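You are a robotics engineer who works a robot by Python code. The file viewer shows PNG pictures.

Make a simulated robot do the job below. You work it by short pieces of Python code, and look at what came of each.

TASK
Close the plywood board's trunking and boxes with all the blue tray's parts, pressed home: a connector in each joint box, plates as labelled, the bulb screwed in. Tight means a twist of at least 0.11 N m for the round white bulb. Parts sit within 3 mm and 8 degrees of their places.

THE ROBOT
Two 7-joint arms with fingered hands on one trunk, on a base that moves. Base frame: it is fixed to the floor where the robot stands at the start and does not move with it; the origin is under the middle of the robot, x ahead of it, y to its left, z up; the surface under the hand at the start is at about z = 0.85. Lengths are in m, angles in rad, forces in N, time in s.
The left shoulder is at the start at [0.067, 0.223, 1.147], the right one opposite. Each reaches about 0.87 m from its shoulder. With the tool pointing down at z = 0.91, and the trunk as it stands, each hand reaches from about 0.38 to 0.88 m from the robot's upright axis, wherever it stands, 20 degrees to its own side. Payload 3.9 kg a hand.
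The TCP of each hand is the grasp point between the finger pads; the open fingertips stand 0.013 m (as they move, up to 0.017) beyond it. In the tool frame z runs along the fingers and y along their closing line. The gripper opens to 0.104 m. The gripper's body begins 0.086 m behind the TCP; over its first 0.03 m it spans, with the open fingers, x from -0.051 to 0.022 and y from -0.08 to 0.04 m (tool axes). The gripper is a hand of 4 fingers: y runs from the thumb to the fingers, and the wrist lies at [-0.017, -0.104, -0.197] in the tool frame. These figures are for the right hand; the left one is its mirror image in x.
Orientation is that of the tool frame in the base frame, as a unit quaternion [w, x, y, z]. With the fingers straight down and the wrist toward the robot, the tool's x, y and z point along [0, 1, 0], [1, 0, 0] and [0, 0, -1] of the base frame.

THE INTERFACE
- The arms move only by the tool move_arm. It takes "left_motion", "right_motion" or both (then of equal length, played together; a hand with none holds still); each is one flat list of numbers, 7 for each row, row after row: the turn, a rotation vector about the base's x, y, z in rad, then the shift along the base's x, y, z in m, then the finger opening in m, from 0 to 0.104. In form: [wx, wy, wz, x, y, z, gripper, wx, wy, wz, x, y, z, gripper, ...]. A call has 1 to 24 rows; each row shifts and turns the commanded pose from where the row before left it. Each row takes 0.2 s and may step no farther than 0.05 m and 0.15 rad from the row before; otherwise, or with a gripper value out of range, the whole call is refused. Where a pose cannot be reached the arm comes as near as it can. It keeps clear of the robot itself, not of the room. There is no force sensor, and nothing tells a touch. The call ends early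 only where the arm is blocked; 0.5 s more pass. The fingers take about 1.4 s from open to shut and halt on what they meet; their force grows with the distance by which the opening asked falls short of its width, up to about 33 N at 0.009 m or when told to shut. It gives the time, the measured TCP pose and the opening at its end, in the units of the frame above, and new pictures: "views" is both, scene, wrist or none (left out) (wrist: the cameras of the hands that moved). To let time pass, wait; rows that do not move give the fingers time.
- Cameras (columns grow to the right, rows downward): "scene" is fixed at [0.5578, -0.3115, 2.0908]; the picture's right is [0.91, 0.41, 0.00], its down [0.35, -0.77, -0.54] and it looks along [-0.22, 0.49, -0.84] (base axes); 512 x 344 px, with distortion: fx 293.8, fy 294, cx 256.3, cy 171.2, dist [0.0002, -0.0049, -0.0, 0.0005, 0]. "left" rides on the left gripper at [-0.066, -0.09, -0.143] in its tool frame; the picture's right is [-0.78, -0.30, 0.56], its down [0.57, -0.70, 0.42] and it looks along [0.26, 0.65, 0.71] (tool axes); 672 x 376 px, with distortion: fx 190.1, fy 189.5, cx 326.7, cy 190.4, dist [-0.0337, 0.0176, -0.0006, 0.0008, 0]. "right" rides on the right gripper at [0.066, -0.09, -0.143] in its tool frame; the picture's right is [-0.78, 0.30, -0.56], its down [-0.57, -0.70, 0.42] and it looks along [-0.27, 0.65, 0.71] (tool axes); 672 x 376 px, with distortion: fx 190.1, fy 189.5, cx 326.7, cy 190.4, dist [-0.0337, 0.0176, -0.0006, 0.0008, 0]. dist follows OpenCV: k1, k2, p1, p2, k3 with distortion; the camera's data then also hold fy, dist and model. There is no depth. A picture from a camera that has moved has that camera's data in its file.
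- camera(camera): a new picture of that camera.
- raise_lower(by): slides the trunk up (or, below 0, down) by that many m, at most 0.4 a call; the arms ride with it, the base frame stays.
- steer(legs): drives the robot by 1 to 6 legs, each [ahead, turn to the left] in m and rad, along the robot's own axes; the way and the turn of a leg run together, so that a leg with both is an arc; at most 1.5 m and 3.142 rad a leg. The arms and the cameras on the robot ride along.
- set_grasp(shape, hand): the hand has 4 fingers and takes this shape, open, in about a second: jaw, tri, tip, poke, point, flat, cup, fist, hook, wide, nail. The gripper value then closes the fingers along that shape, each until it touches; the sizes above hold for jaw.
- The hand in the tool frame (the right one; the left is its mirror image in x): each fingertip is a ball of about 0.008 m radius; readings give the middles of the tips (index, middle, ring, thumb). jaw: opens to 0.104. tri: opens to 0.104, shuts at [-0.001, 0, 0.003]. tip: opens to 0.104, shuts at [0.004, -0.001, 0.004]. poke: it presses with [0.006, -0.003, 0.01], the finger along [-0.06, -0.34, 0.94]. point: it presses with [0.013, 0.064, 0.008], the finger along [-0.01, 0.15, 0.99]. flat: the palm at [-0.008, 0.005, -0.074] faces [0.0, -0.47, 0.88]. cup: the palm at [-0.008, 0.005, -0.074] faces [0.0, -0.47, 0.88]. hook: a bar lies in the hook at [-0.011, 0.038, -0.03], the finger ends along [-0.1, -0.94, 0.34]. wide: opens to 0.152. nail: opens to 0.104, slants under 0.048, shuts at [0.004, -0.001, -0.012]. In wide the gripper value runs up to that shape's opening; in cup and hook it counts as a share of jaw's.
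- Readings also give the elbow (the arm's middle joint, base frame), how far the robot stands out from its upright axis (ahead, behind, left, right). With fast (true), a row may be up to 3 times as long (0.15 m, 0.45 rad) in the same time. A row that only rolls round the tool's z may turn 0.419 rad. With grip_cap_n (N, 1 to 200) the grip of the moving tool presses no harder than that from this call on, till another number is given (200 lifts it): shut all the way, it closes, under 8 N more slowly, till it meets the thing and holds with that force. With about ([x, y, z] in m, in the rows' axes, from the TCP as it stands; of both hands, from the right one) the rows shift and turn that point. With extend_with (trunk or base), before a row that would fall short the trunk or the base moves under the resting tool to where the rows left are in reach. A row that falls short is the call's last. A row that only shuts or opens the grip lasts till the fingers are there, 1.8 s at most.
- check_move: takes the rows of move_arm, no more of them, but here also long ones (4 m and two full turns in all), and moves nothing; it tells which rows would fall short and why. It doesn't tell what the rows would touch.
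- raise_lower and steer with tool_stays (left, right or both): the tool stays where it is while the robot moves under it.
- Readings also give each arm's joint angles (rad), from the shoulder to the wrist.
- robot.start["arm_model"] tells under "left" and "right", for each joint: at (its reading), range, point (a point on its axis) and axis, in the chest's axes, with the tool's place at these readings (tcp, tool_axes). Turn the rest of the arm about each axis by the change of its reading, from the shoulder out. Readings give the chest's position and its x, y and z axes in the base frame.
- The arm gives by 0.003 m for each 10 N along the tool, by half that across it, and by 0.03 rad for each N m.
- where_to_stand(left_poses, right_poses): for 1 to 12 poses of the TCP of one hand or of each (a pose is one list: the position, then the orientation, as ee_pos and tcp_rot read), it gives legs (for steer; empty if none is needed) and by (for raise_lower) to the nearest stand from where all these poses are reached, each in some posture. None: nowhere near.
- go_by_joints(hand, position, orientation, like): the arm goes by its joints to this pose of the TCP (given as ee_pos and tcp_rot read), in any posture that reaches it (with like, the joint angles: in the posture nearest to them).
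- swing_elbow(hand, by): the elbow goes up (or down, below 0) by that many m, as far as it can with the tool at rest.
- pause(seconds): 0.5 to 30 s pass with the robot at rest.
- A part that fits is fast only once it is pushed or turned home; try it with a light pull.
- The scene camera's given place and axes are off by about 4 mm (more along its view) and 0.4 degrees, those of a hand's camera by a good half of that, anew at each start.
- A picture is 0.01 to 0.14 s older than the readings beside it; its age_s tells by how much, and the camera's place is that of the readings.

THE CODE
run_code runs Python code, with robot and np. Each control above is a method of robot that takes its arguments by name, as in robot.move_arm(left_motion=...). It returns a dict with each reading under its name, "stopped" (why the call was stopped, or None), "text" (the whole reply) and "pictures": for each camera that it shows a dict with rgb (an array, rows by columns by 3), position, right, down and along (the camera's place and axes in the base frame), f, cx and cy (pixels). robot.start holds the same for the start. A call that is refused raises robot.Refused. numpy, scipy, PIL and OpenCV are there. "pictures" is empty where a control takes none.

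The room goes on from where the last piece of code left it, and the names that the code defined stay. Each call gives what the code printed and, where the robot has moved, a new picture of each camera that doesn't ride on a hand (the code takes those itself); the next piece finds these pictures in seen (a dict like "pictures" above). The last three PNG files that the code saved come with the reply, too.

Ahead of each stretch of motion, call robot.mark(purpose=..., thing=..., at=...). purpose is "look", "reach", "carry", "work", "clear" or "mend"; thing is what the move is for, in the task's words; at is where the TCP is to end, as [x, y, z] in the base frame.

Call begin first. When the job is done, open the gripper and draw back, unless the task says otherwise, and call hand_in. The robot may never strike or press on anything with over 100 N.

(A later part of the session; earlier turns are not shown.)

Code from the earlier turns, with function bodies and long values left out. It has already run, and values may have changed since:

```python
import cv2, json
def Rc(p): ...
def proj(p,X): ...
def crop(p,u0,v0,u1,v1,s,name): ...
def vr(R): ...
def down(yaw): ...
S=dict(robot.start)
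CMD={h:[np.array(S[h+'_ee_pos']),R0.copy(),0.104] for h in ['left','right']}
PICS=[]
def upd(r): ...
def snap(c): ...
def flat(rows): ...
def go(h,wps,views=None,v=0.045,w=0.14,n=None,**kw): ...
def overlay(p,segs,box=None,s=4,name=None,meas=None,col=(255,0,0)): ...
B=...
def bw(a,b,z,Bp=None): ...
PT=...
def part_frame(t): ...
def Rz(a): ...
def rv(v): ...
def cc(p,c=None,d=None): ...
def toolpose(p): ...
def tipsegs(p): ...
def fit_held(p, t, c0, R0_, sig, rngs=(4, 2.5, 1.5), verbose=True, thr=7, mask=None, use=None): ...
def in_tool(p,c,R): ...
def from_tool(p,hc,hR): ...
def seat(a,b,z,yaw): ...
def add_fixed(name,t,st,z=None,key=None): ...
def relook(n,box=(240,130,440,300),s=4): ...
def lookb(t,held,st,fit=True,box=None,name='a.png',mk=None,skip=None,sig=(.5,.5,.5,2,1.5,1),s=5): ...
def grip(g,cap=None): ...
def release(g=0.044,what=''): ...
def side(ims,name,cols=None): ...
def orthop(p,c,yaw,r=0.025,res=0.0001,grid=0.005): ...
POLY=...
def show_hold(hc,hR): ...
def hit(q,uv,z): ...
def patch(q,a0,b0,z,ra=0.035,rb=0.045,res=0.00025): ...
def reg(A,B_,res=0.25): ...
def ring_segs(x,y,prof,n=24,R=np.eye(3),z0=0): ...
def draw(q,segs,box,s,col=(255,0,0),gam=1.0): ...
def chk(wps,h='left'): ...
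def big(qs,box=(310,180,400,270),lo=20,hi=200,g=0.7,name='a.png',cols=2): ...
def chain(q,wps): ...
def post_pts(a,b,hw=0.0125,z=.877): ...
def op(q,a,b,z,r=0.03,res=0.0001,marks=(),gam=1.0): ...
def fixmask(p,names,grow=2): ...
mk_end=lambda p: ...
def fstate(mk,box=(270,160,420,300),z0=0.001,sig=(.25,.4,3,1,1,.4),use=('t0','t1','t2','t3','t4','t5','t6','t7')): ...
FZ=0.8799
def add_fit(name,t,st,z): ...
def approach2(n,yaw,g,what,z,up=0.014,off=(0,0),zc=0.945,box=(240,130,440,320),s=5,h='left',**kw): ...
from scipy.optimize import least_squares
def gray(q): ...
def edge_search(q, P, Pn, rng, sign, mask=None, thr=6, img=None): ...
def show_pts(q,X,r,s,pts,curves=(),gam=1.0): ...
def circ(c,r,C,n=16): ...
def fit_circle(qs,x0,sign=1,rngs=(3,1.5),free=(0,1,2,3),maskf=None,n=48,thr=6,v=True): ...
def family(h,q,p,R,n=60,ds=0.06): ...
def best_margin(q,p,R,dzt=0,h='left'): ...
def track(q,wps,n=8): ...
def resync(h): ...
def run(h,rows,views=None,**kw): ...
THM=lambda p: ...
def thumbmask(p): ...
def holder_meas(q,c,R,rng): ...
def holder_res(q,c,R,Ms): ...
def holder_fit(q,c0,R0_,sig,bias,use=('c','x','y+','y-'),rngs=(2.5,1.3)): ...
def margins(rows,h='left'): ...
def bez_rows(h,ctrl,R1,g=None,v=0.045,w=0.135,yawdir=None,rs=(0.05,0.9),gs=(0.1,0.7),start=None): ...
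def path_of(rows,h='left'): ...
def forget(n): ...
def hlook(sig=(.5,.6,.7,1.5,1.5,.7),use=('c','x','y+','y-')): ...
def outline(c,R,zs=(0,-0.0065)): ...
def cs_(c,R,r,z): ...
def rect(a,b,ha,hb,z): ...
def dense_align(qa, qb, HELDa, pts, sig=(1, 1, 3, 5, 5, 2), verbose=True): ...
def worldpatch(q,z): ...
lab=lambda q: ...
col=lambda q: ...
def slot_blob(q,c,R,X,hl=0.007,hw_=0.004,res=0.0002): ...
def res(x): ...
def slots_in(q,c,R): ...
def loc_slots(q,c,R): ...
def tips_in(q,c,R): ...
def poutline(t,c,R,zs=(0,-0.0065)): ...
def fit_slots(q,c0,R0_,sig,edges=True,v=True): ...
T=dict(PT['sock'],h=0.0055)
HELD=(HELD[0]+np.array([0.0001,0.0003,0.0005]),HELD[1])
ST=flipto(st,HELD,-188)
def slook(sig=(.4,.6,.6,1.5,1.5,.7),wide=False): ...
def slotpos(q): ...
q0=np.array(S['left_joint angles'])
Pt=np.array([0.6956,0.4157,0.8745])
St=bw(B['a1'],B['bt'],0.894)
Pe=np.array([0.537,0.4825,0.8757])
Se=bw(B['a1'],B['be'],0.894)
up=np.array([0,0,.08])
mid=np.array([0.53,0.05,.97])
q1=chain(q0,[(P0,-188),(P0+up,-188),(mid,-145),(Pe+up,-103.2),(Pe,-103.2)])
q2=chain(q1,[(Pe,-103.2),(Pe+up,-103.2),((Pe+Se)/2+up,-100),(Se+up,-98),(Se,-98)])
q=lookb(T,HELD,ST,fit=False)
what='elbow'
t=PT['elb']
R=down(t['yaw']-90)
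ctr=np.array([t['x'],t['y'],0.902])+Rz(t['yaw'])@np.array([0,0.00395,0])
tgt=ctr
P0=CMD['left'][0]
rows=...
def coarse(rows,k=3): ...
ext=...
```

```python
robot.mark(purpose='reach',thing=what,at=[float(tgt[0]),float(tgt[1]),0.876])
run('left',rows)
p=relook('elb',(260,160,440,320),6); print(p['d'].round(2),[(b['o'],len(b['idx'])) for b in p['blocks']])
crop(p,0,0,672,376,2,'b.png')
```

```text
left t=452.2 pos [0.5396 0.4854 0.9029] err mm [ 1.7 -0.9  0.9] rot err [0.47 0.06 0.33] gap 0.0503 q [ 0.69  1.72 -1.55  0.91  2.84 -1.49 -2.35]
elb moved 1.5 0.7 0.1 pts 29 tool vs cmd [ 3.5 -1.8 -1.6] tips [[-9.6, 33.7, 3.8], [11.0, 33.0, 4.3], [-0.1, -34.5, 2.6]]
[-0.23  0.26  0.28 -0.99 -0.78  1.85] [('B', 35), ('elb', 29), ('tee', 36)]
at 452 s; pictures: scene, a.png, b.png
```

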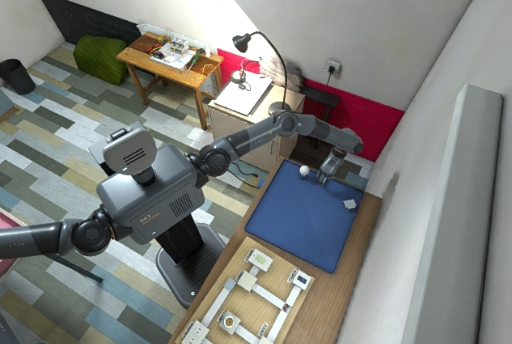

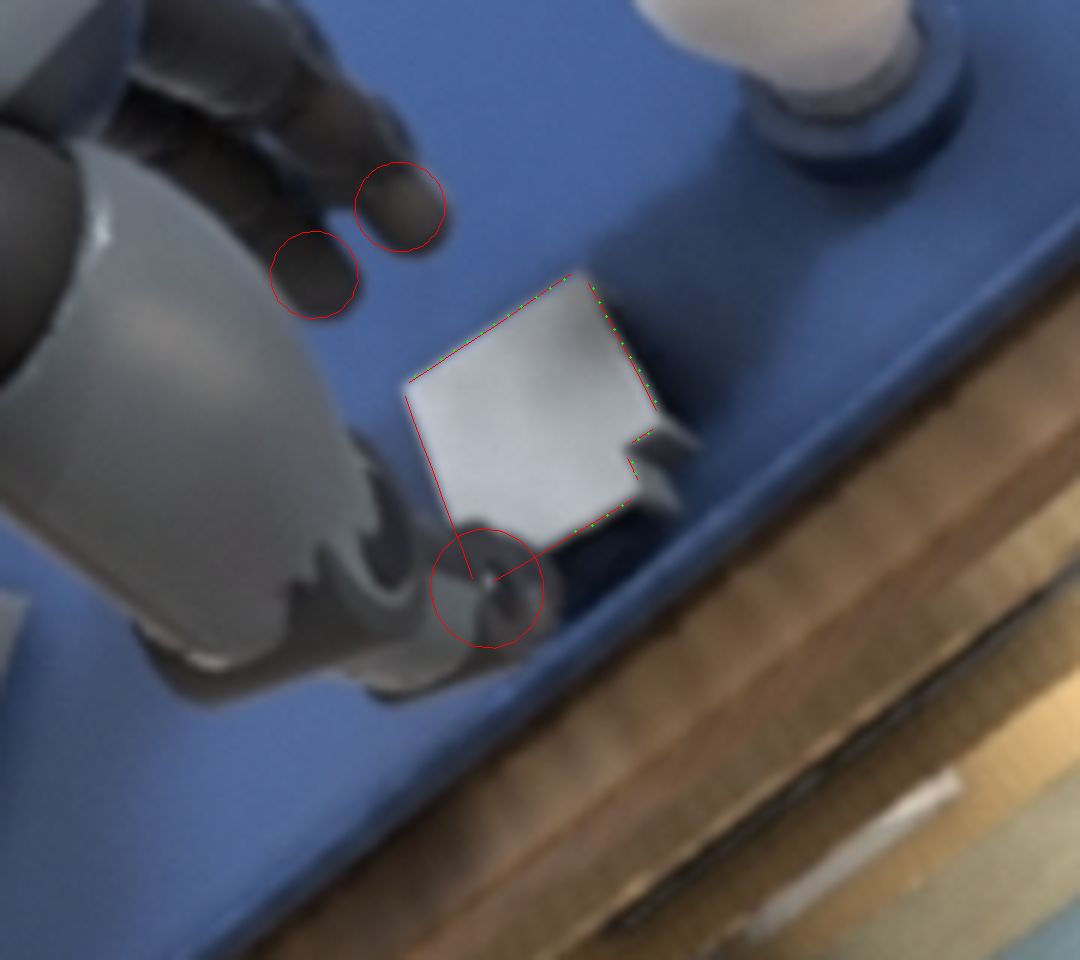

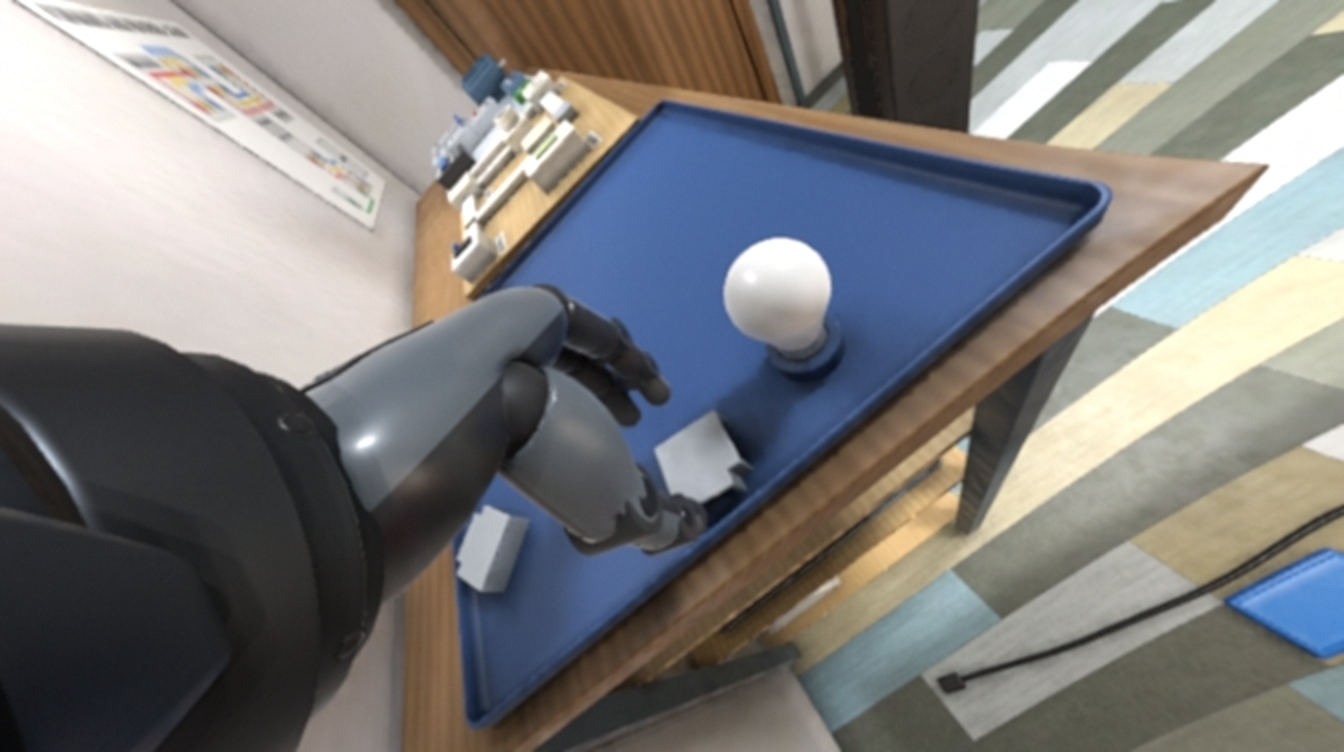

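```python
def refit2(p,n,box=(270,160,420,300),s=6,z=None):
    t=PT[n]; c,R=fit_held(p,t,*part_frame(t),(3,3,.02,.02,.02,3),rngs=(4,2.2,1.3),mask=thumbmask(p)|ballm(p),thr=5,use=['t%d'%i for i in range(8)])
    t.update(x=c[0],y=c[1],yaw=np.degrees(np.arctan2(R[1,0],R[0,0]))); print({k:round(float(t[k]),4) for k in('x','y','yaw')}); show_hold(*in_tool(p,c,R)); print('tips',tips_in(p,c,R))
    overlay(cc(p),p['hsegs']+tipsegs(p),box,s,'a.png',p['hmeas']); return c,R
def ballm(p):
    tp,tR=toolpose(p); m=np.zeros(p['rgb'].shape[:2],np.uint8)
    X=tp+tR@p['tips'][3]; uv=proj(cc(p),X[None])[0]; cv2.circle(m,(int(uv[0]+1),int(uv[1])),14,1,-1); return m>0
p['d']=np.r_[0,0,0,Rc(cc(p,np.zeros(6),np.zeros(6)))@np.array([-0.5,0,-0.6])]; print(toolpose(p)[0].round(4))
c,Rp=refit2(p,'elb')
for uv in [(260+300/6,160+895/6),(260+620/6,160+625/6),(260+900/6,160+360/6)]: print((Rp.T@(hit(p,uv,.861)-c)*1e3).round(1))
orthop(p,c*[1,1,0]+[0,0,.861],PT['elb']['yaw'],r=0.06,res=0.00015,grid=0.01).save('b.png')
```

```text
[0.5405 0.4859 0.9008]
held dx [-1.19  0.59 -0.    0.   -0.    0.04] sd [0.15 0.17 0.02 0.02 0.02 0.33] {'t0': (16, -0.05), 't1': (9, -0.02), 't2': (2, -0.09), 't3': (2, -0.02), 't4': (18, -0.09), 't5': (24, 0.03)}
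{'x': 0.5375, 'y': 0.484, 'yaw': -13.057}
in tool [-2.52  2.67 30.68] rot [-0.05 -0.3  -0.24] k 90
tips [array([ -7. , -31.2,  26.7]), array([ 13.6, -30.4,  26.2]), array([ 2.2, 37. , 28.3])]
[72.2 53.  -9.1]
[-1.1 39.3 -9.1]
[-61.1  25.   -9.1]
at 452 s; pictures: a.png, b.png
```

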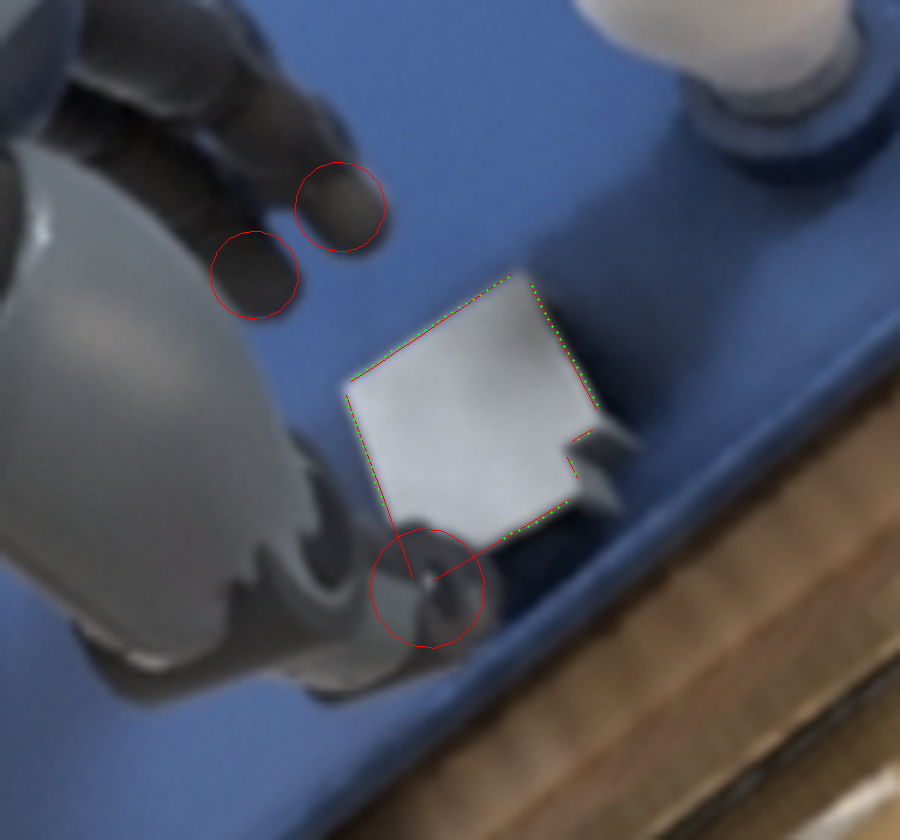

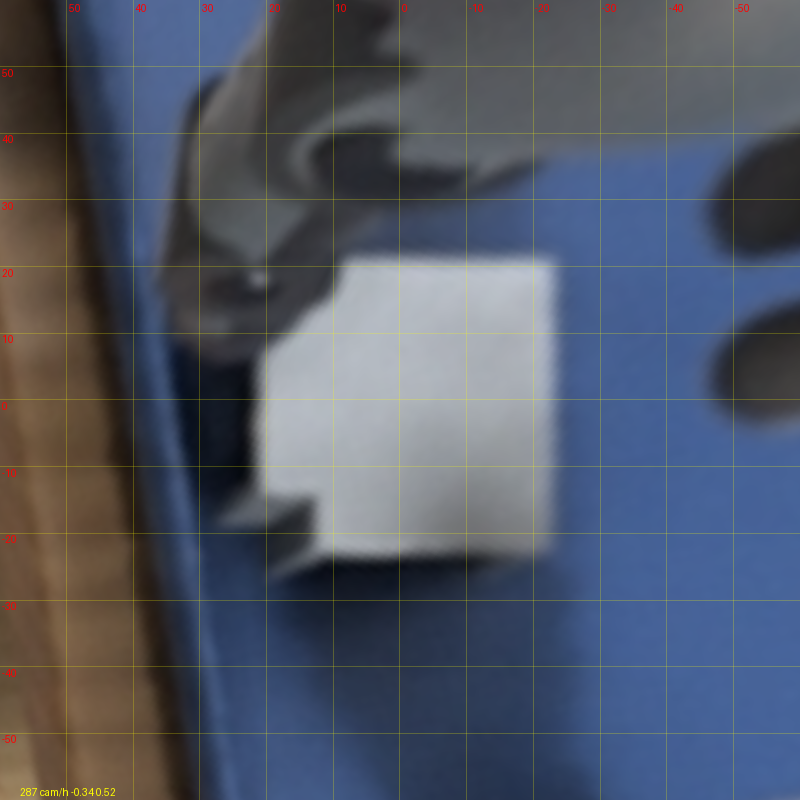

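```python
def down_to(p,n,z,offp,v=0.008,yaw=None):
    t=PT[n]; tp,tR=toolpose(p); tgt=np.array([t['x'],t['y'],z])+Rz(t['yaw'])@np.array([offp[0],offp[1],0])*1e-3
    go('left',[(CMD['left'][0]+tgt-tp,None if yaw is None else down(yaw),None)],v=v)
    q=snap('left'); q['d']=p['d'].copy(); tp,tR=toolpose(q); print('at',tp.round(4),((tp-CMD['left'][0])*1e3).round(1)); return q
q=down_to(p,'elb',0.8768,(-0.5,3.6))
c,Rp=refit2(q,'elb')
```

```text
left t=453.3 pos [0.535  0.4892 0.878 ] err mm [-0.2  1.2 -0. ] rot err [0.58 0.05 0.33] gap 0.0503 q [ 0.56  1.66 -1.43  0.86  2.83 -1.47 -2.38]
at [0.535  0.4903 0.8779] [-0.2  2.2 -0.1]
held dx [-0.78  0.34  0.   -0.   -0.   -0.09] sd [0.22 0.18 0.02 0.02 0.02 0.4 ] {'t1': (7, -0.17), 't2': (2, -0.1), 't3': (2, 0.12), 't4': (18, 0.03), 't5': (24, 0.01)}
{'x': 0.5368, 'y': 0.4845, 'yaw': -13.1445}
in tool [3.04 5.27 7.77] rot [ 0.03 -0.48 -0.28] k 90
tips [array([-12.5, -28.5,   3.7]), array([  8.1, -27.7,   3.2]), array([-3.3, 39.7,  5.5])]
at 453 s; pictures: scene, a.png
```

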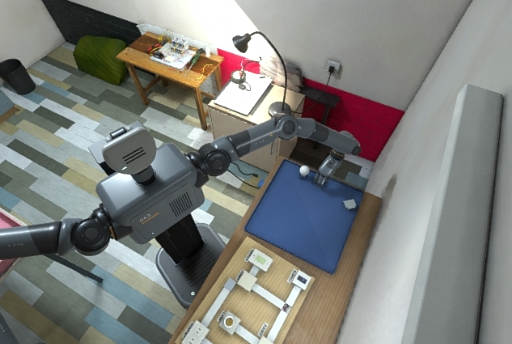

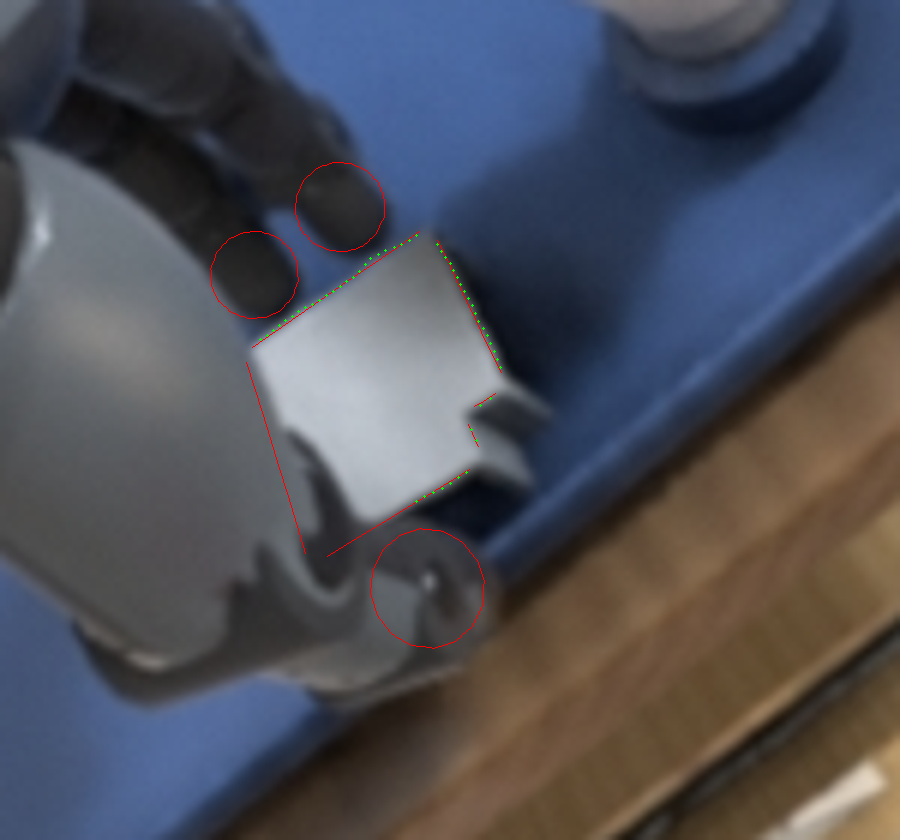

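```python
go('left',[(CMD['left'][0]+Rp@np.array([0.002,-0.0012,-0.0014]),None,None)],n=1)
grip(0.0,6); upd(robot.pause(seconds=0.5))
G1=snap('left'); G1['d']=q['d'].copy(); print(toolpose(G1)[0].round(4),S['left_finger_gap'],np.round(G1['tips'][[0,1,3]]*1e3,1).tolist())
c,Rp=refit2(G1,'elb'); T=PT['elb']; HELD=in_tool(G1,c,Rp)
```

```text
left t=453.8 pos [0.5366 0.4868 0.8769] err mm [-0.3  0.4  0.3] rot err [0.58 0.05 0.33] gap 0.0503 q [ 0.56  1.66 -1.43  0.87  2.83 -1.47 -2.37]
left t=454.9 pos [0.5366 0.4869 0.8774] err mm [-0.3  0.5  0.8] rot err [ 0.57 -0.07  0.33] gap 0.0372 q [ 0.56  1.66 -1.43  0.87  2.83 -1.47 -2.37]
[0.5368 0.4881 0.8778] 0.0363 [[-8.9, 22.2, 3.7], [10.8, 22.4, 4.2], [0.0, -31.1, 2.5]]
held dx [ 0.91  4.01 -0.    0.   -0.    1.42] sd [0.21 0.18 0.02 0.02 0.02 0.37] {'t1': (2, -0.26), 't2': (2, -0.21), 't3': (2, -0.16), 't4': (18, 0.19), 't5': (24, -0.14)}
{'x': 0.5386, 'y': 0.4882, 'yaw': -11.7252}
in tool [ 1.78 -0.43  7.73] rot [ 0.02 -0.48  1.06] k 90
tips [array([-11.1, -22.5,   3.8]), array([  8.6, -23. ,   3.3]), array([-1.2, 30.7,  5.5])]
at 455 s; pictures: scene, a.png
```

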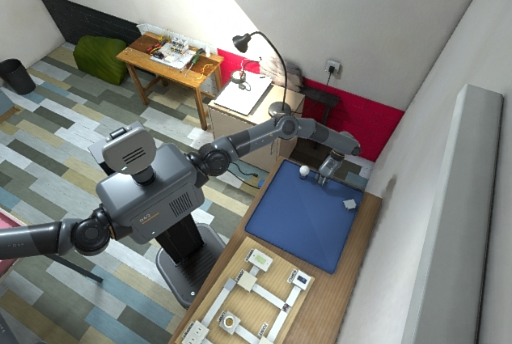

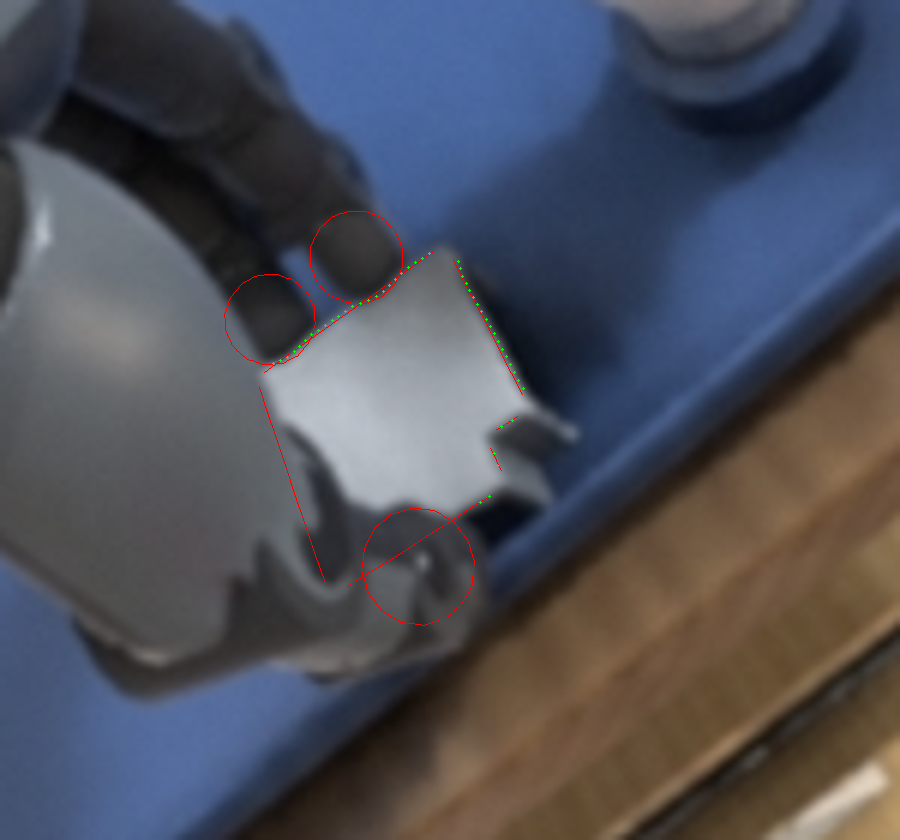

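```python
st=seat(B['a1'],B['be'],FZ,0)
robot.mark(purpose='carry',thing=what,at=[float(x) for x in st[0]+[0,0,0.012]])
go('left',[(CMD['left'][0]+[0,0,0.03],None,None)],v=0.008)
def held_look(sig=(.6,.8,1.0,2,2,1.2),box=(280,170,400,290),use=None,mk=None):
    global HELD
    q=snap('left'); q['d']=np.zeros(6)
    c,R=fit_held(q,T,*from_tool(q,*HELD),sig,rngs=(3,2,1.3),mask=thumbmask(q)|ballm(q),thr=5,use=use); HELD=in_tool(q,c,R); show_hold(*HELD); print(S['left_finger_gap'],np.round(q['tips'][[0,1,3]]*1e3,1).tolist())
    overlay(cc(q),q['hsegs'],box,7,'a.png',q['hmeas']); return q
G3=held_look()
```

```text
left t=456.7 pos [0.5392 0.4865 0.9086] err mm [2.3 0.1 2. ] rot err [ 0.46 -0.05  0.22] gap 0.0276 q [ 0.58  1.74 -1.41  0.94  2.82 -1.48 -2.34]
held dx [ 0.19  2.12 -2.16  1.7  -2.89  0.52] sd [0.29 0.56 0.75 1.71 0.96 0.59] {'t2': (2, -0.06), 't4': (17, 0.01), 't5': (24, -0.13)}
in tool [ 1.93 -2.54  9.9 ] rot [2.9  1.25 1.59] k 90
0.0276 [[-7.7, 19.0, 3.4], [11.0, 18.8, 3.9], [0.2, -26.2, 3.5]]
at 457 s; pictures: scene, a.png
```

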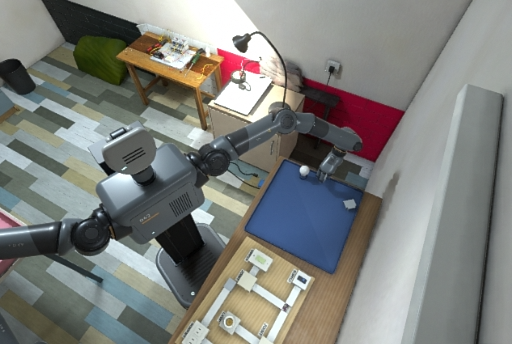

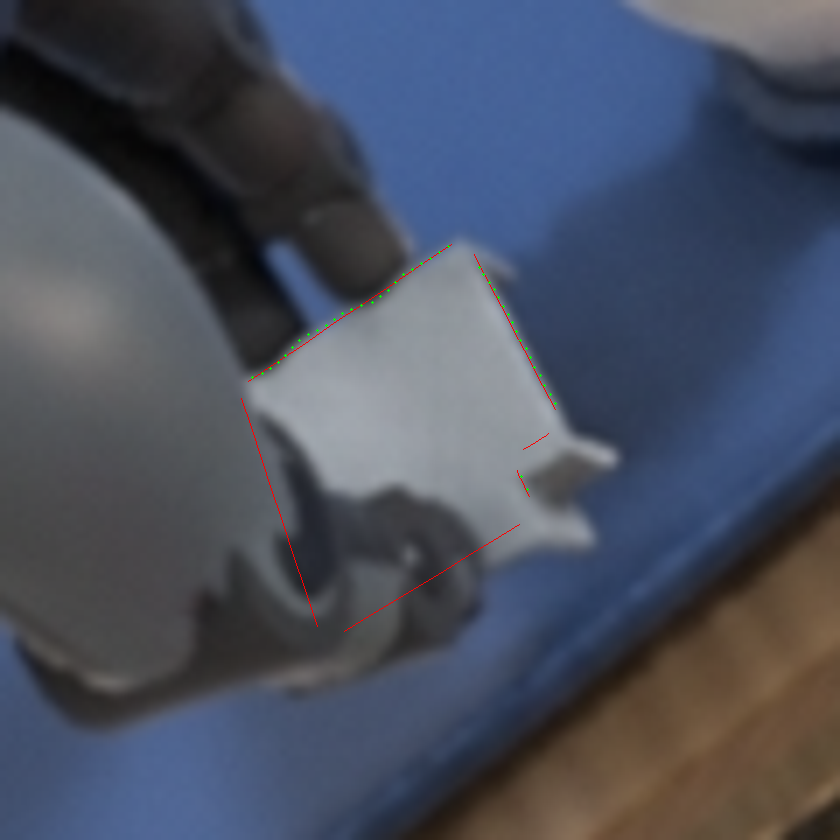

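```python
bx=(280,170); uvs={'far-left':(245,385),'far-right':(465,237),'right':(565,432),'notch':(528,475),'thumb':(545,520),'b1':(620,460),'b2':(597,545)}
X3={'far-left':(.0168,-.0168,0),'far-right':(-.0247,-.0168,0),'right':(-.0247,.0168,0),'notch':(-.0168,.0168,0),'thumb':(-.0168,.0247,0),'b1':(-.0247,.0168,-.0196),'b2':(-.0168,.0247,-.0196)}
c0,R0h=from_tool(G3,*in_tool(G1,c,Rp))
def res(x):
    c_=c0+R0h@x[:3]*1e-3; R_=R0h@rv(np.radians(x[3:])); return np.concatenate([proj(cc(G3),(c_+R_@np.array(X3[k]))[None])[0]-(np.array(uvs[k])/7+bx-0.5) for k in uvs])
r=least_squares(res,np.zeros(6)); print(r.x.round(1),r.fun.round(1))
c_=c0+R0h@r.x[:3]*1e-3; R_=R0h@rv(np.radians(r.x[3:])); print('lowest corner z',min((c_+R_@np.array([*v,-.0196]))[2] for v in T['poly']).round(4),c_.round(4)); show_hold(*in_tool(G3,c_,R_))
```

```text
[ 0.8  1.1 -5.9 -5.1 -1.  -1.1] [-0.1  0.1  0.   0.1  0.7  0.8 -1.1 -1.   0.2  0.2 -0.   0.5  0.3 -0.6]
lowest corner z 0.8698 [0.5396 0.4891 0.8919]
in tool [ 2.56 -1.5  13.66] rot [ 1.06 -5.59  0.01] k 90
at 457 s; pictures: none, as the robot has not moved
```

```python
robot.mark(purpose='mend',thing=what,at=[float(x) for x in CMD['left'][0]+Rp@np.array([0,-0.024,-0.023])])
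P0=CMD['left'][0].copy()
go('left',[(P0+Rp@np.array([0,-0.020,-0.012]),None,None),(P0+Rp@np.array([0,-0.024,-0.0225]),None,None)],v=0.005)
grip(0.054)
q=snap('left'); q['d']=G1['d'].copy(); print(toolpose(q)[0].round(4))
cg=c_+Rp@np.array([0,-0.024,0]); PT['elb'].update(x=cg[0],y=cg[1],yaw=-12.7)
c,Rp=refit2(q,'elb')
```

```text
left t=458.7 pos [0.5311 0.4639 0.8844] err mm [-0.9  1.   0.3] rot err [ 0.46 -0.05  0.33] gap 0.0265 q [ 0.56  1.75 -1.41  1.06  2.82 -1.38 -2.32]
left t=460.1 pos [0.5313 0.4641 0.8843] err mm [-0.7  1.2  0.2] rot err [ 0.46 -0.05  0.33] gap 0.0537 q [ 0.56  1.75 -1.41  1.06  2.82 -1.38 -2.32]
[0.5304 0.4637 0.8835]
held dx [-2.26 -1.38 -0.    0.   -0.    0.39] sd [0.21 0.17 0.02 0.02 0.02 0.35] {'t1': (4, -0.16), 't2': (2, -0.02), 't3': (2, -0.11), 't4': (18, 0.03), 't5': (24, -0.04)}
{'x': 0.5322, 'y': 0.4647, 'yaw': -12.3062}
in tool [ 1.56 -1.3  13.37] rot [-0.01 -0.42  0.5 ] k 90
tips [array([-11.5, -36.2,   8.6]), array([  9.3, -36.3,   8.7]), array([-1.3, 35.5, 10.6])]
at 460 s; pictures: scene, a.png
```

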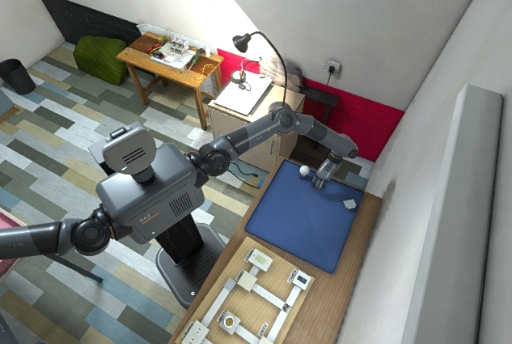

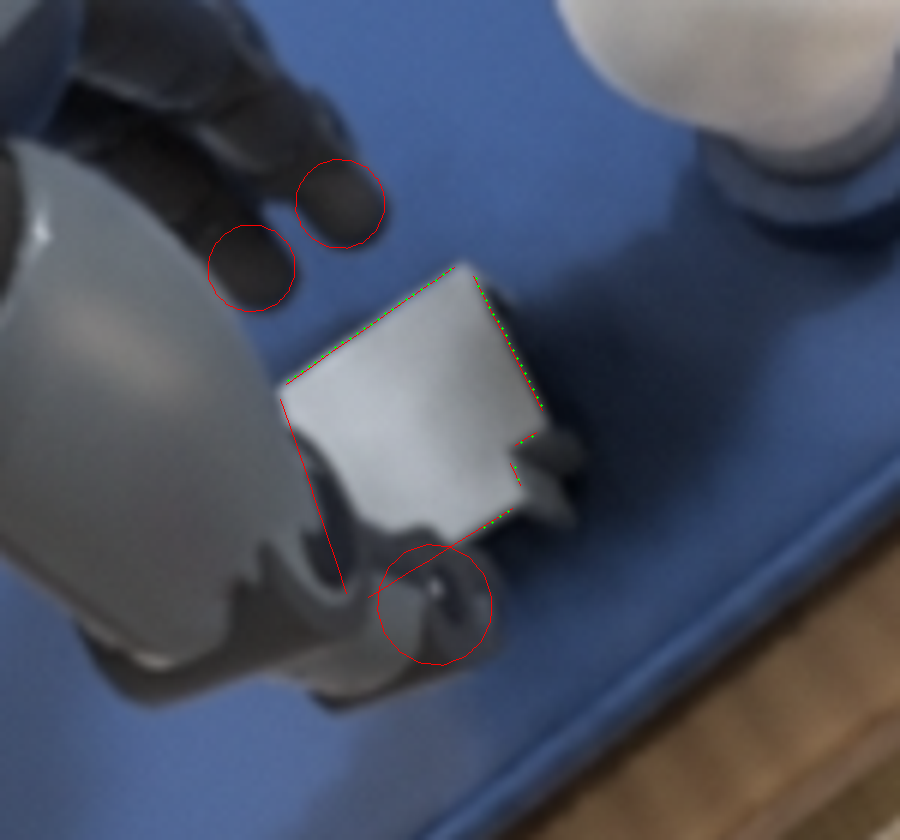

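```python
q=down_to(q,'elb',0.8718,(-0.5,3.6),v=0.005)
c,Rp=refit2(q,'elb')
if toolpose(q)[0][2]<0.8735:
    grip(0.0,7); upd(robot.pause(seconds=0.5))
    G1=snap('left'); G1['d']=q['d'].copy(); print(toolpose(G1)[0].round(4),S['left_finger_gap'],np.round(G1['tips'][[0,1,3]]*1e3,1).tolist())
    c,Rp=refit2(G1,'elb'); T=PT['elb']; HELD=in_tool(G1,c,Rp); H1=HELD
    robot.mark(purpose='carry',thing=what,at=[float(x) for x in st[0]+[0,0,0.012]])
    go('left',[(CMD['left'][0]+[0,0,0.03],None,None)],v=0.008)
    G3=held_look()
```

```text
left t=461.0 pos [0.5336 0.4691 0.8724] err mm [-0.5  1.5 -0. ] rot err [ 0.46 -0.05  0.33] gap 0.0542 q [ 0.55  1.7  -1.41  0.98  2.83 -1.4  -2.34]
at [0.5338 0.4688 0.8719] [-0.3  1.2 -0.5]
held dx [ 1.23 -0.09  0.   -0.   -0.   -0.25] sd [0.21 0.18 0.02 0.02 0.02 0.36] {'t1': (12, -0.1), 't2': (2, 0.0), 't3': (2, 0.14), 't4': (18, -0.05), 't5': (23, 0.05)}
{'x': 0.5334, 'y': 0.4644, 'yaw': -12.5534}
in tool [0.57 4.4  1.79] rot [-0.07 -0.42  0.26] k 90
tips [array([-10.3, -30.4,  -2.9]), array([ 10.5, -30.4,  -2.8]), array([-0.5, 41.3, -0.9])]
left t=462.5 pos [0.5334 0.469  0.8726] err mm [-0.7  1.4  0.2] rot err [ 0.46 -0.05  0.33] gap 0.0315 q [ 0.55  1.7  -1.41  0.99  2.83 -1.4  -2.34]
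[0.5336 0.4686 0.872 ] 0.0215 [[-8.4, 16.5, 4.2], [11.9, 15.5, 3.3], [0.4, -16.0, 1.8]]
held dx [ 4.21 -1.74  0.   -0.   -0.    1.66] sd [0.35 0.37 0.02 0.02 0.02 1.31] {'t4': (8, -0.06), 't5': (8, 0.01)}
{'x': 0.5371, 'y': 0.4618, 'yaw': -10.8976}
in tool [4.96 5.88 1.88] rot [-0.08 -0.43  1.94] k 90
tips [array([-13.7, -10.1,  -2.4]), array([ 6.6, -9.8, -1.5]), array([-3.8, 22. ,  0.2])]
left t=464.4 pos [0.5347 0.4674 0.9019] err mm [ 0.6 -0.2 -0.5] rot err [ 0.46 -0.05  0.22] gap 0.0 q [ 0.57  1.78 -1.39  1.06  2.81 -1.41 -2.3 ]
Traceback (most recent call last):
  File "code314", line 9, in <module>
    G3=held_look()
  File "code311", line 7, in held_look
    c,R=fit_held(q,T,*from_tool(q,*HELD),sig,rngs=(3,2,1.3),mask=thumbmask(q)|ballm(q),thr=5,use=use); HELD=in_tool(q,c,R); show_hold(*HELD); print(S['left_finger_gap'],np.round(q['tips'][[0,1,3]]*1e3,1).tolist())
        ~~~~~~~~^^^^^^^^^^^^^^^^^^^^^^^^^^^^^^^^^^^^^^^^^^^^^^^^^^^^^^^^^^^^^^^^^^^^^^^^^^^^^^^^^^^^^
  File "code26", line 30, in fit_held
    w=1/(1+((e-med[idx])/(0.5 if it else 1.5))**2); f=lin_white(b,w); Jw=f(J);r=f(e)[:,0]
                                                                         ~^^^
  File "code17", line 54, in f
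    A=A.reshape(len(idx),-1);M=np.zeros((len(tau),A.shape[1]));np.add.at(M,idx,A*w[:,None]);M/=np.maximum(W,1e-9)[:,None]
ValueError: cannot reshape array of size 0 into shape (0,newaxis)
at 464 s; pictures: scene, a.png
```

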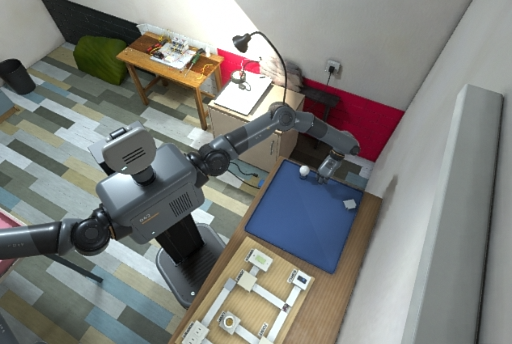

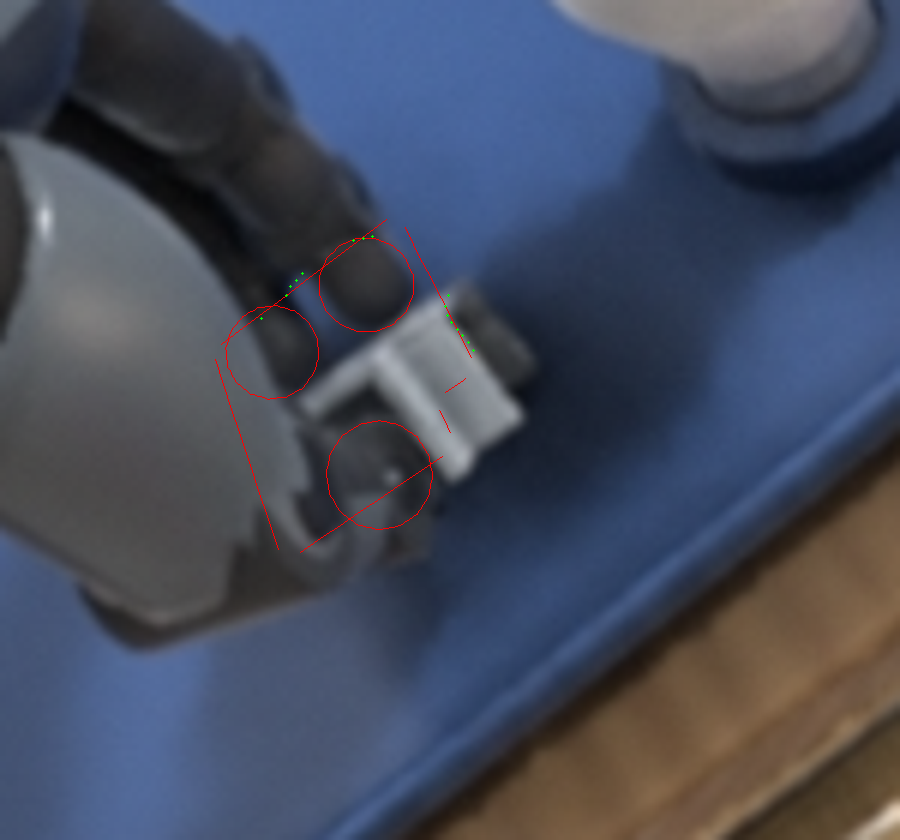

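```python
q=PICS[-1]; print(q['id'],q['cam']); side([crop(q,270,150,430,310,6,None)],'a.png')
```

```text
294 left
at 464 s; pictures: a.png
```

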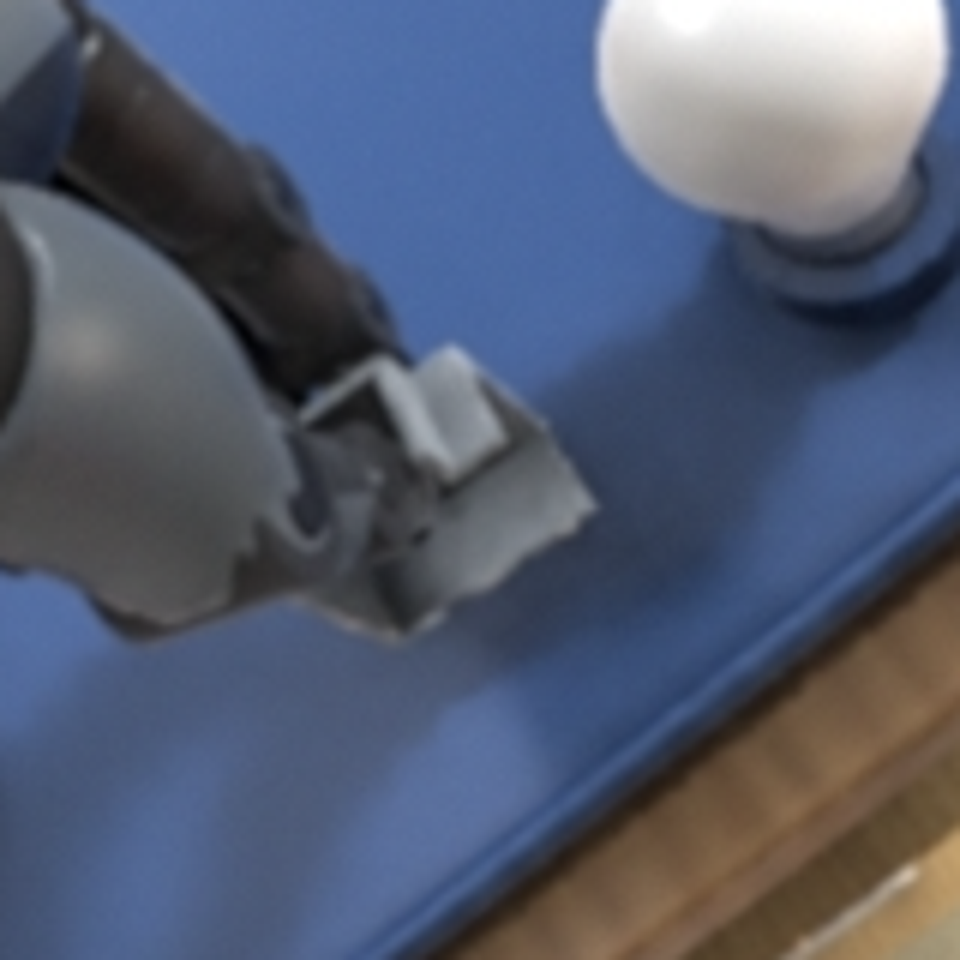

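```python
q['d']=np.zeros(6); bx=np.array((270,150))
CP=[((378,358),(-.0168,.0247,0)),((448,478),(-.0168,.0247,-.0196)),((452,345),(-.0247,.0168,0)),((508,440),(-.0247,.0168,-.0196)),((547,420),(-.0247,-.0168,0)),((598,505),(-.0247,-.0168,-.0196)),((403,638),(.0168,-.0168,-.0196))]
tp,tR=toolpose(q); c0=tp+[0,0,-0.012]; R0h=Rz(-12.5)@rv([np.pi/2,0,0])
def res(x):
    c_=c0+x[:3]*1e-3; R_=R0h@rv(np.radians(x[3:])); return np.r_[np.concatenate([proj(cc(q),(c_+R_@np.array(X_))[None])[0]-(np.array(uv)/6+bx-0.5) for uv,X_ in CP]),0.5*((tR.T@(c_-tp))[1]*1e3-1)/2]
r=least_squares(res,np.zeros(6)); print(r.x.round(1),r.fun.round(1))
c_=c0+r.x[:3]*1e-3; R_=R0h@rv(np.radians(r.x[3:])); print(tp.round(4),c_.round(4),R_.round(2))
V=np.array([c_+R_@np.array([*v,z]) for v in T['poly'] for z in (0,-.0196)]); print(((V-tp)@tR*1e3).round(1)); print('lowest',V[:,2].min()); print(np.round(q['tips']*1e3,1).tolist())
def wire(t,c,R):
    P_=[np.array([*v,0]) for v in t['poly']]; out=[]
    for i in range(len(P_)):
        for z in (0,-t['h']): out.append((c+R@(P_[i-1]+[0,0,z]),c+R@(P_[i]+[0,0,z])))
        out.append((c+R@P_[i],c+R@(P_[i]+[0,0,-t['h']])))
    return out
draw(q,wire(T,c_,R_)+tipsegs(q),(290,180,390,280),9).save('a.png')
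```

```text
[ 0.7 -0.5 -1.7 -1.5  3.2  0. ] [ 1.1  0.5 -1.3 -1.8 -0.1  0.4  0.5  1.6 -0.7 -1.3  0.3  0.   0.   0.6
 -0.2]
[0.5341 0.4687 0.903 ] [0.5348 0.4682 0.8893] [[ 0.99  0.   -0.16]
 [-0.16  0.03 -0.99]
 [-0.    1.    0.03]]
[[ 17.7  -0.1  30.5]
 [ 16.4 -19.7  31.1]
 [ 17.5  -1.5 -11. ]
 [ 16.3 -21.  -10.4]
 [-16.    0.6 -11. ]
 [-17.2 -18.9 -10.4]
 [-16.    0.9  -3.1]
 [-17.2 -18.6  -2.5]
 [-23.8   1.4  -3.1]
 [-25.1 -18.2  -2.5]
 [-23.8   2.5  30.5]
 [-25.  -17.1  31.1]]
lowest 0.87199212271955
[[-7.0, 8.3, 4.3], [11.0, 6.8, 3.2], [30.5, -6.6, -56.8], [0.2, -8.1, 3.3]]
at 464 s; pictures: a.png
```

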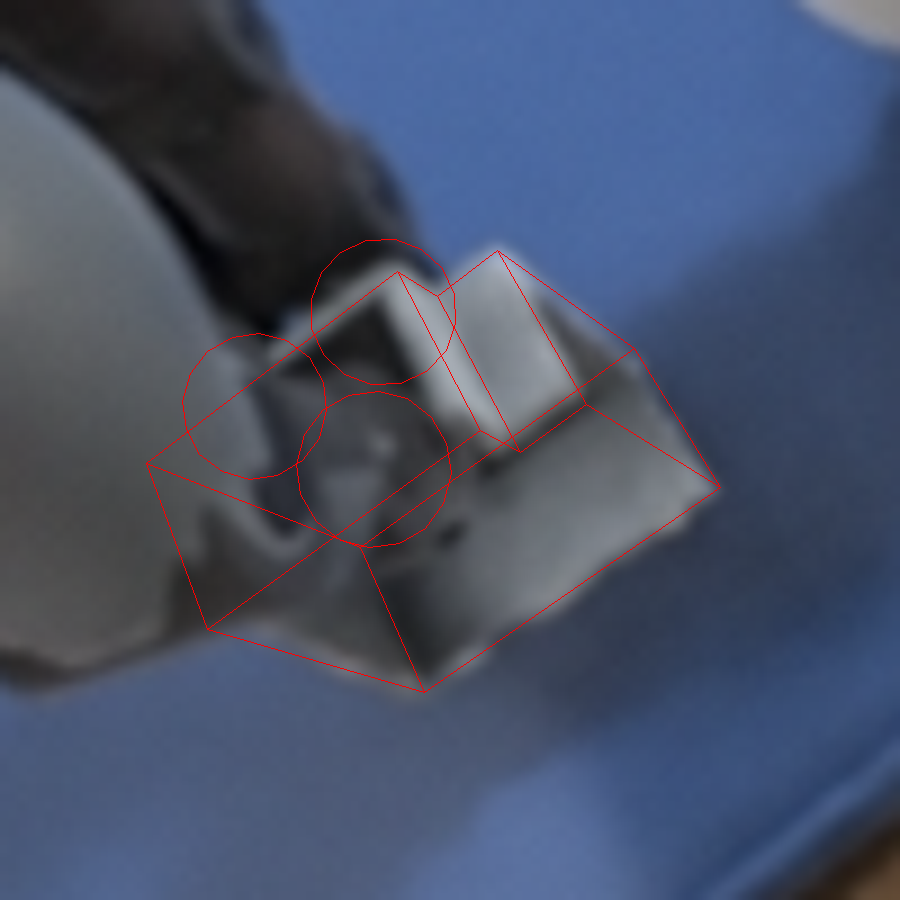

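```python
HS=in_tool(q,c_,R_); P0=CMD['left'][0].copy(); tgt=np.array([0.555,0.385,P0[2]-0.0213])
robot.mark(purpose='mend',thing=what,at=[float(x) for x in tgt])
rows=bez_rows('left',[[0.545,0.42,P0[2]-0.004],tgt+[0,0,0.012],tgt],CMD['left'][1],v=0.016)
run('left',rows); grip(0.08)
q=snap('left'); q['d']=np.zeros(6); tp,tR=toolpose(q); print(tp.round(4),np.round(q['tips']*1e3,1).tolist())
draw(q,wire(T,*from_tool(q,*HS))+tipsegs(q),(270,160,420,310),6).save('a.png')
```

```text
left t=466.4 pos [0.5551 0.3847 0.8824] err mm [ 0.1 -0.3  1.3] rot err [ 0.46 -0.05  0.33] gap 0.0 q [ 0.61  1.79 -1.34  1.3   2.73 -1.22 -2.12]
left t=468.2 pos [0.5552 0.3846 0.8819] err mm [ 0.2 -0.4  0.8] rot err [ 0.46 -0.05  0.33] gap 0.083 q [ 0.61  1.79 -1.34  1.3   2.74 -1.22 -2.12]
[0.5551 0.385  0.8812] [[-9.8, 47.4, 4.1], [11.5, 47.7, 4.3], [29.6, -7.3, -54.2], [-0.6, -48.6, 2.5]]
at 468 s; pictures: scene, a.png
```

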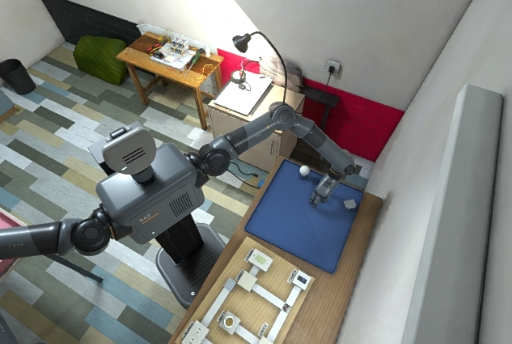

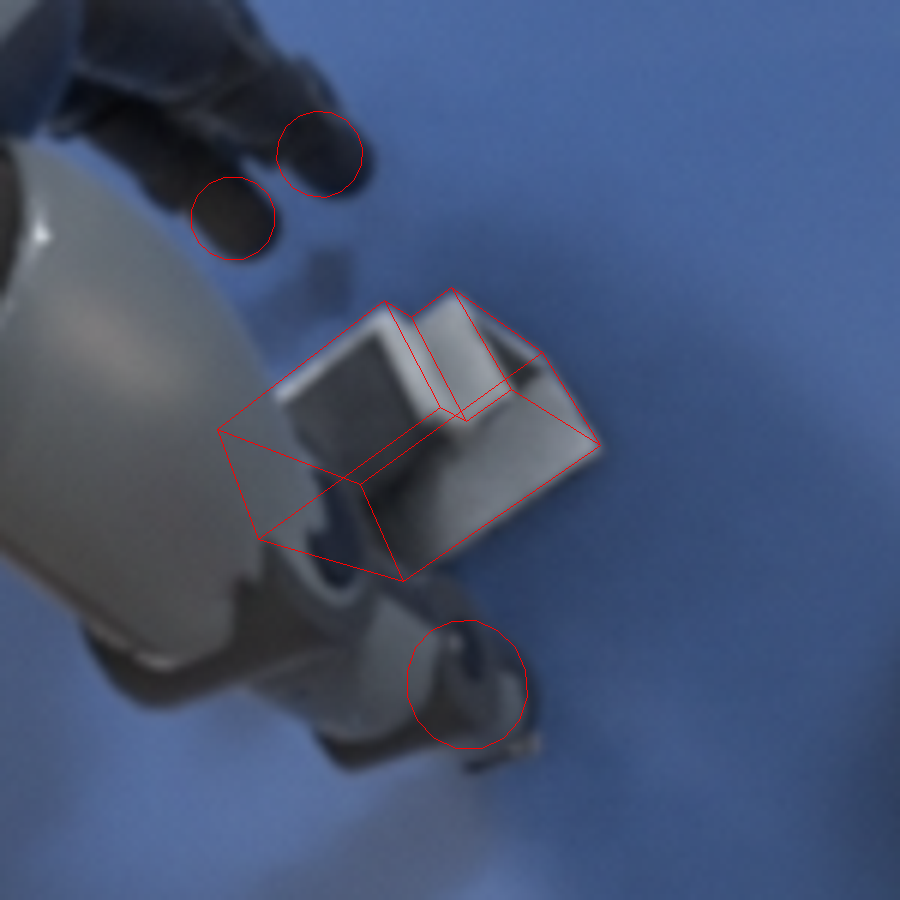

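```python
P0,R0_,_=CMD['left']; P0=P0.copy(); ey=-R0_[:,1]; ex=R0_[:,0]; ez=np.array([0,0,1.])
W=[(-2,20,5),(-2,38,7.5),(-2,44,9),(-2,50,11),(-2,56,12.8),(-2,62,13.2),(-2,68,13),(-2,74,12)]
robot.mark(purpose='mend',thing=what,at=[float(x) for x in P0+(ex*W[-1][0]+ey*W[-1][1]+ez*W[-1][2])*1e-3])
X=np.array([P0]+[P0+(ex*a+ey*b+ez*c_)*1e-3 for a,b,c_ in W]); rows=np.c_[np.zeros((len(W),3)),np.diff(X,axis=0),np.full(len(W),0.08)]
print(robot.check_move(left_motion=flat(rows))['text'][:40]); run('left',rows)
q=snap('left'); q['d']=np.zeros(6); tp,tR=toolpose(q); print(tp.round(4))
draw(q,tipsegs(q),(250,140,420,310),5).save('a.png')
```

```text
every row is in reach
left fingertips at
left t=470.2 pos [0.5717 0.4576 0.8932] err mm [1.8 0.1 0.1] rot err [ 0.23 -0.03  0.22] gap 0.083 q [ 0.58  1.65 -1.3   0.89  2.72 -1.48 -2.25]
[0.5709 0.4579 0.8939]
at 470 s; pictures: scene, a.png
```

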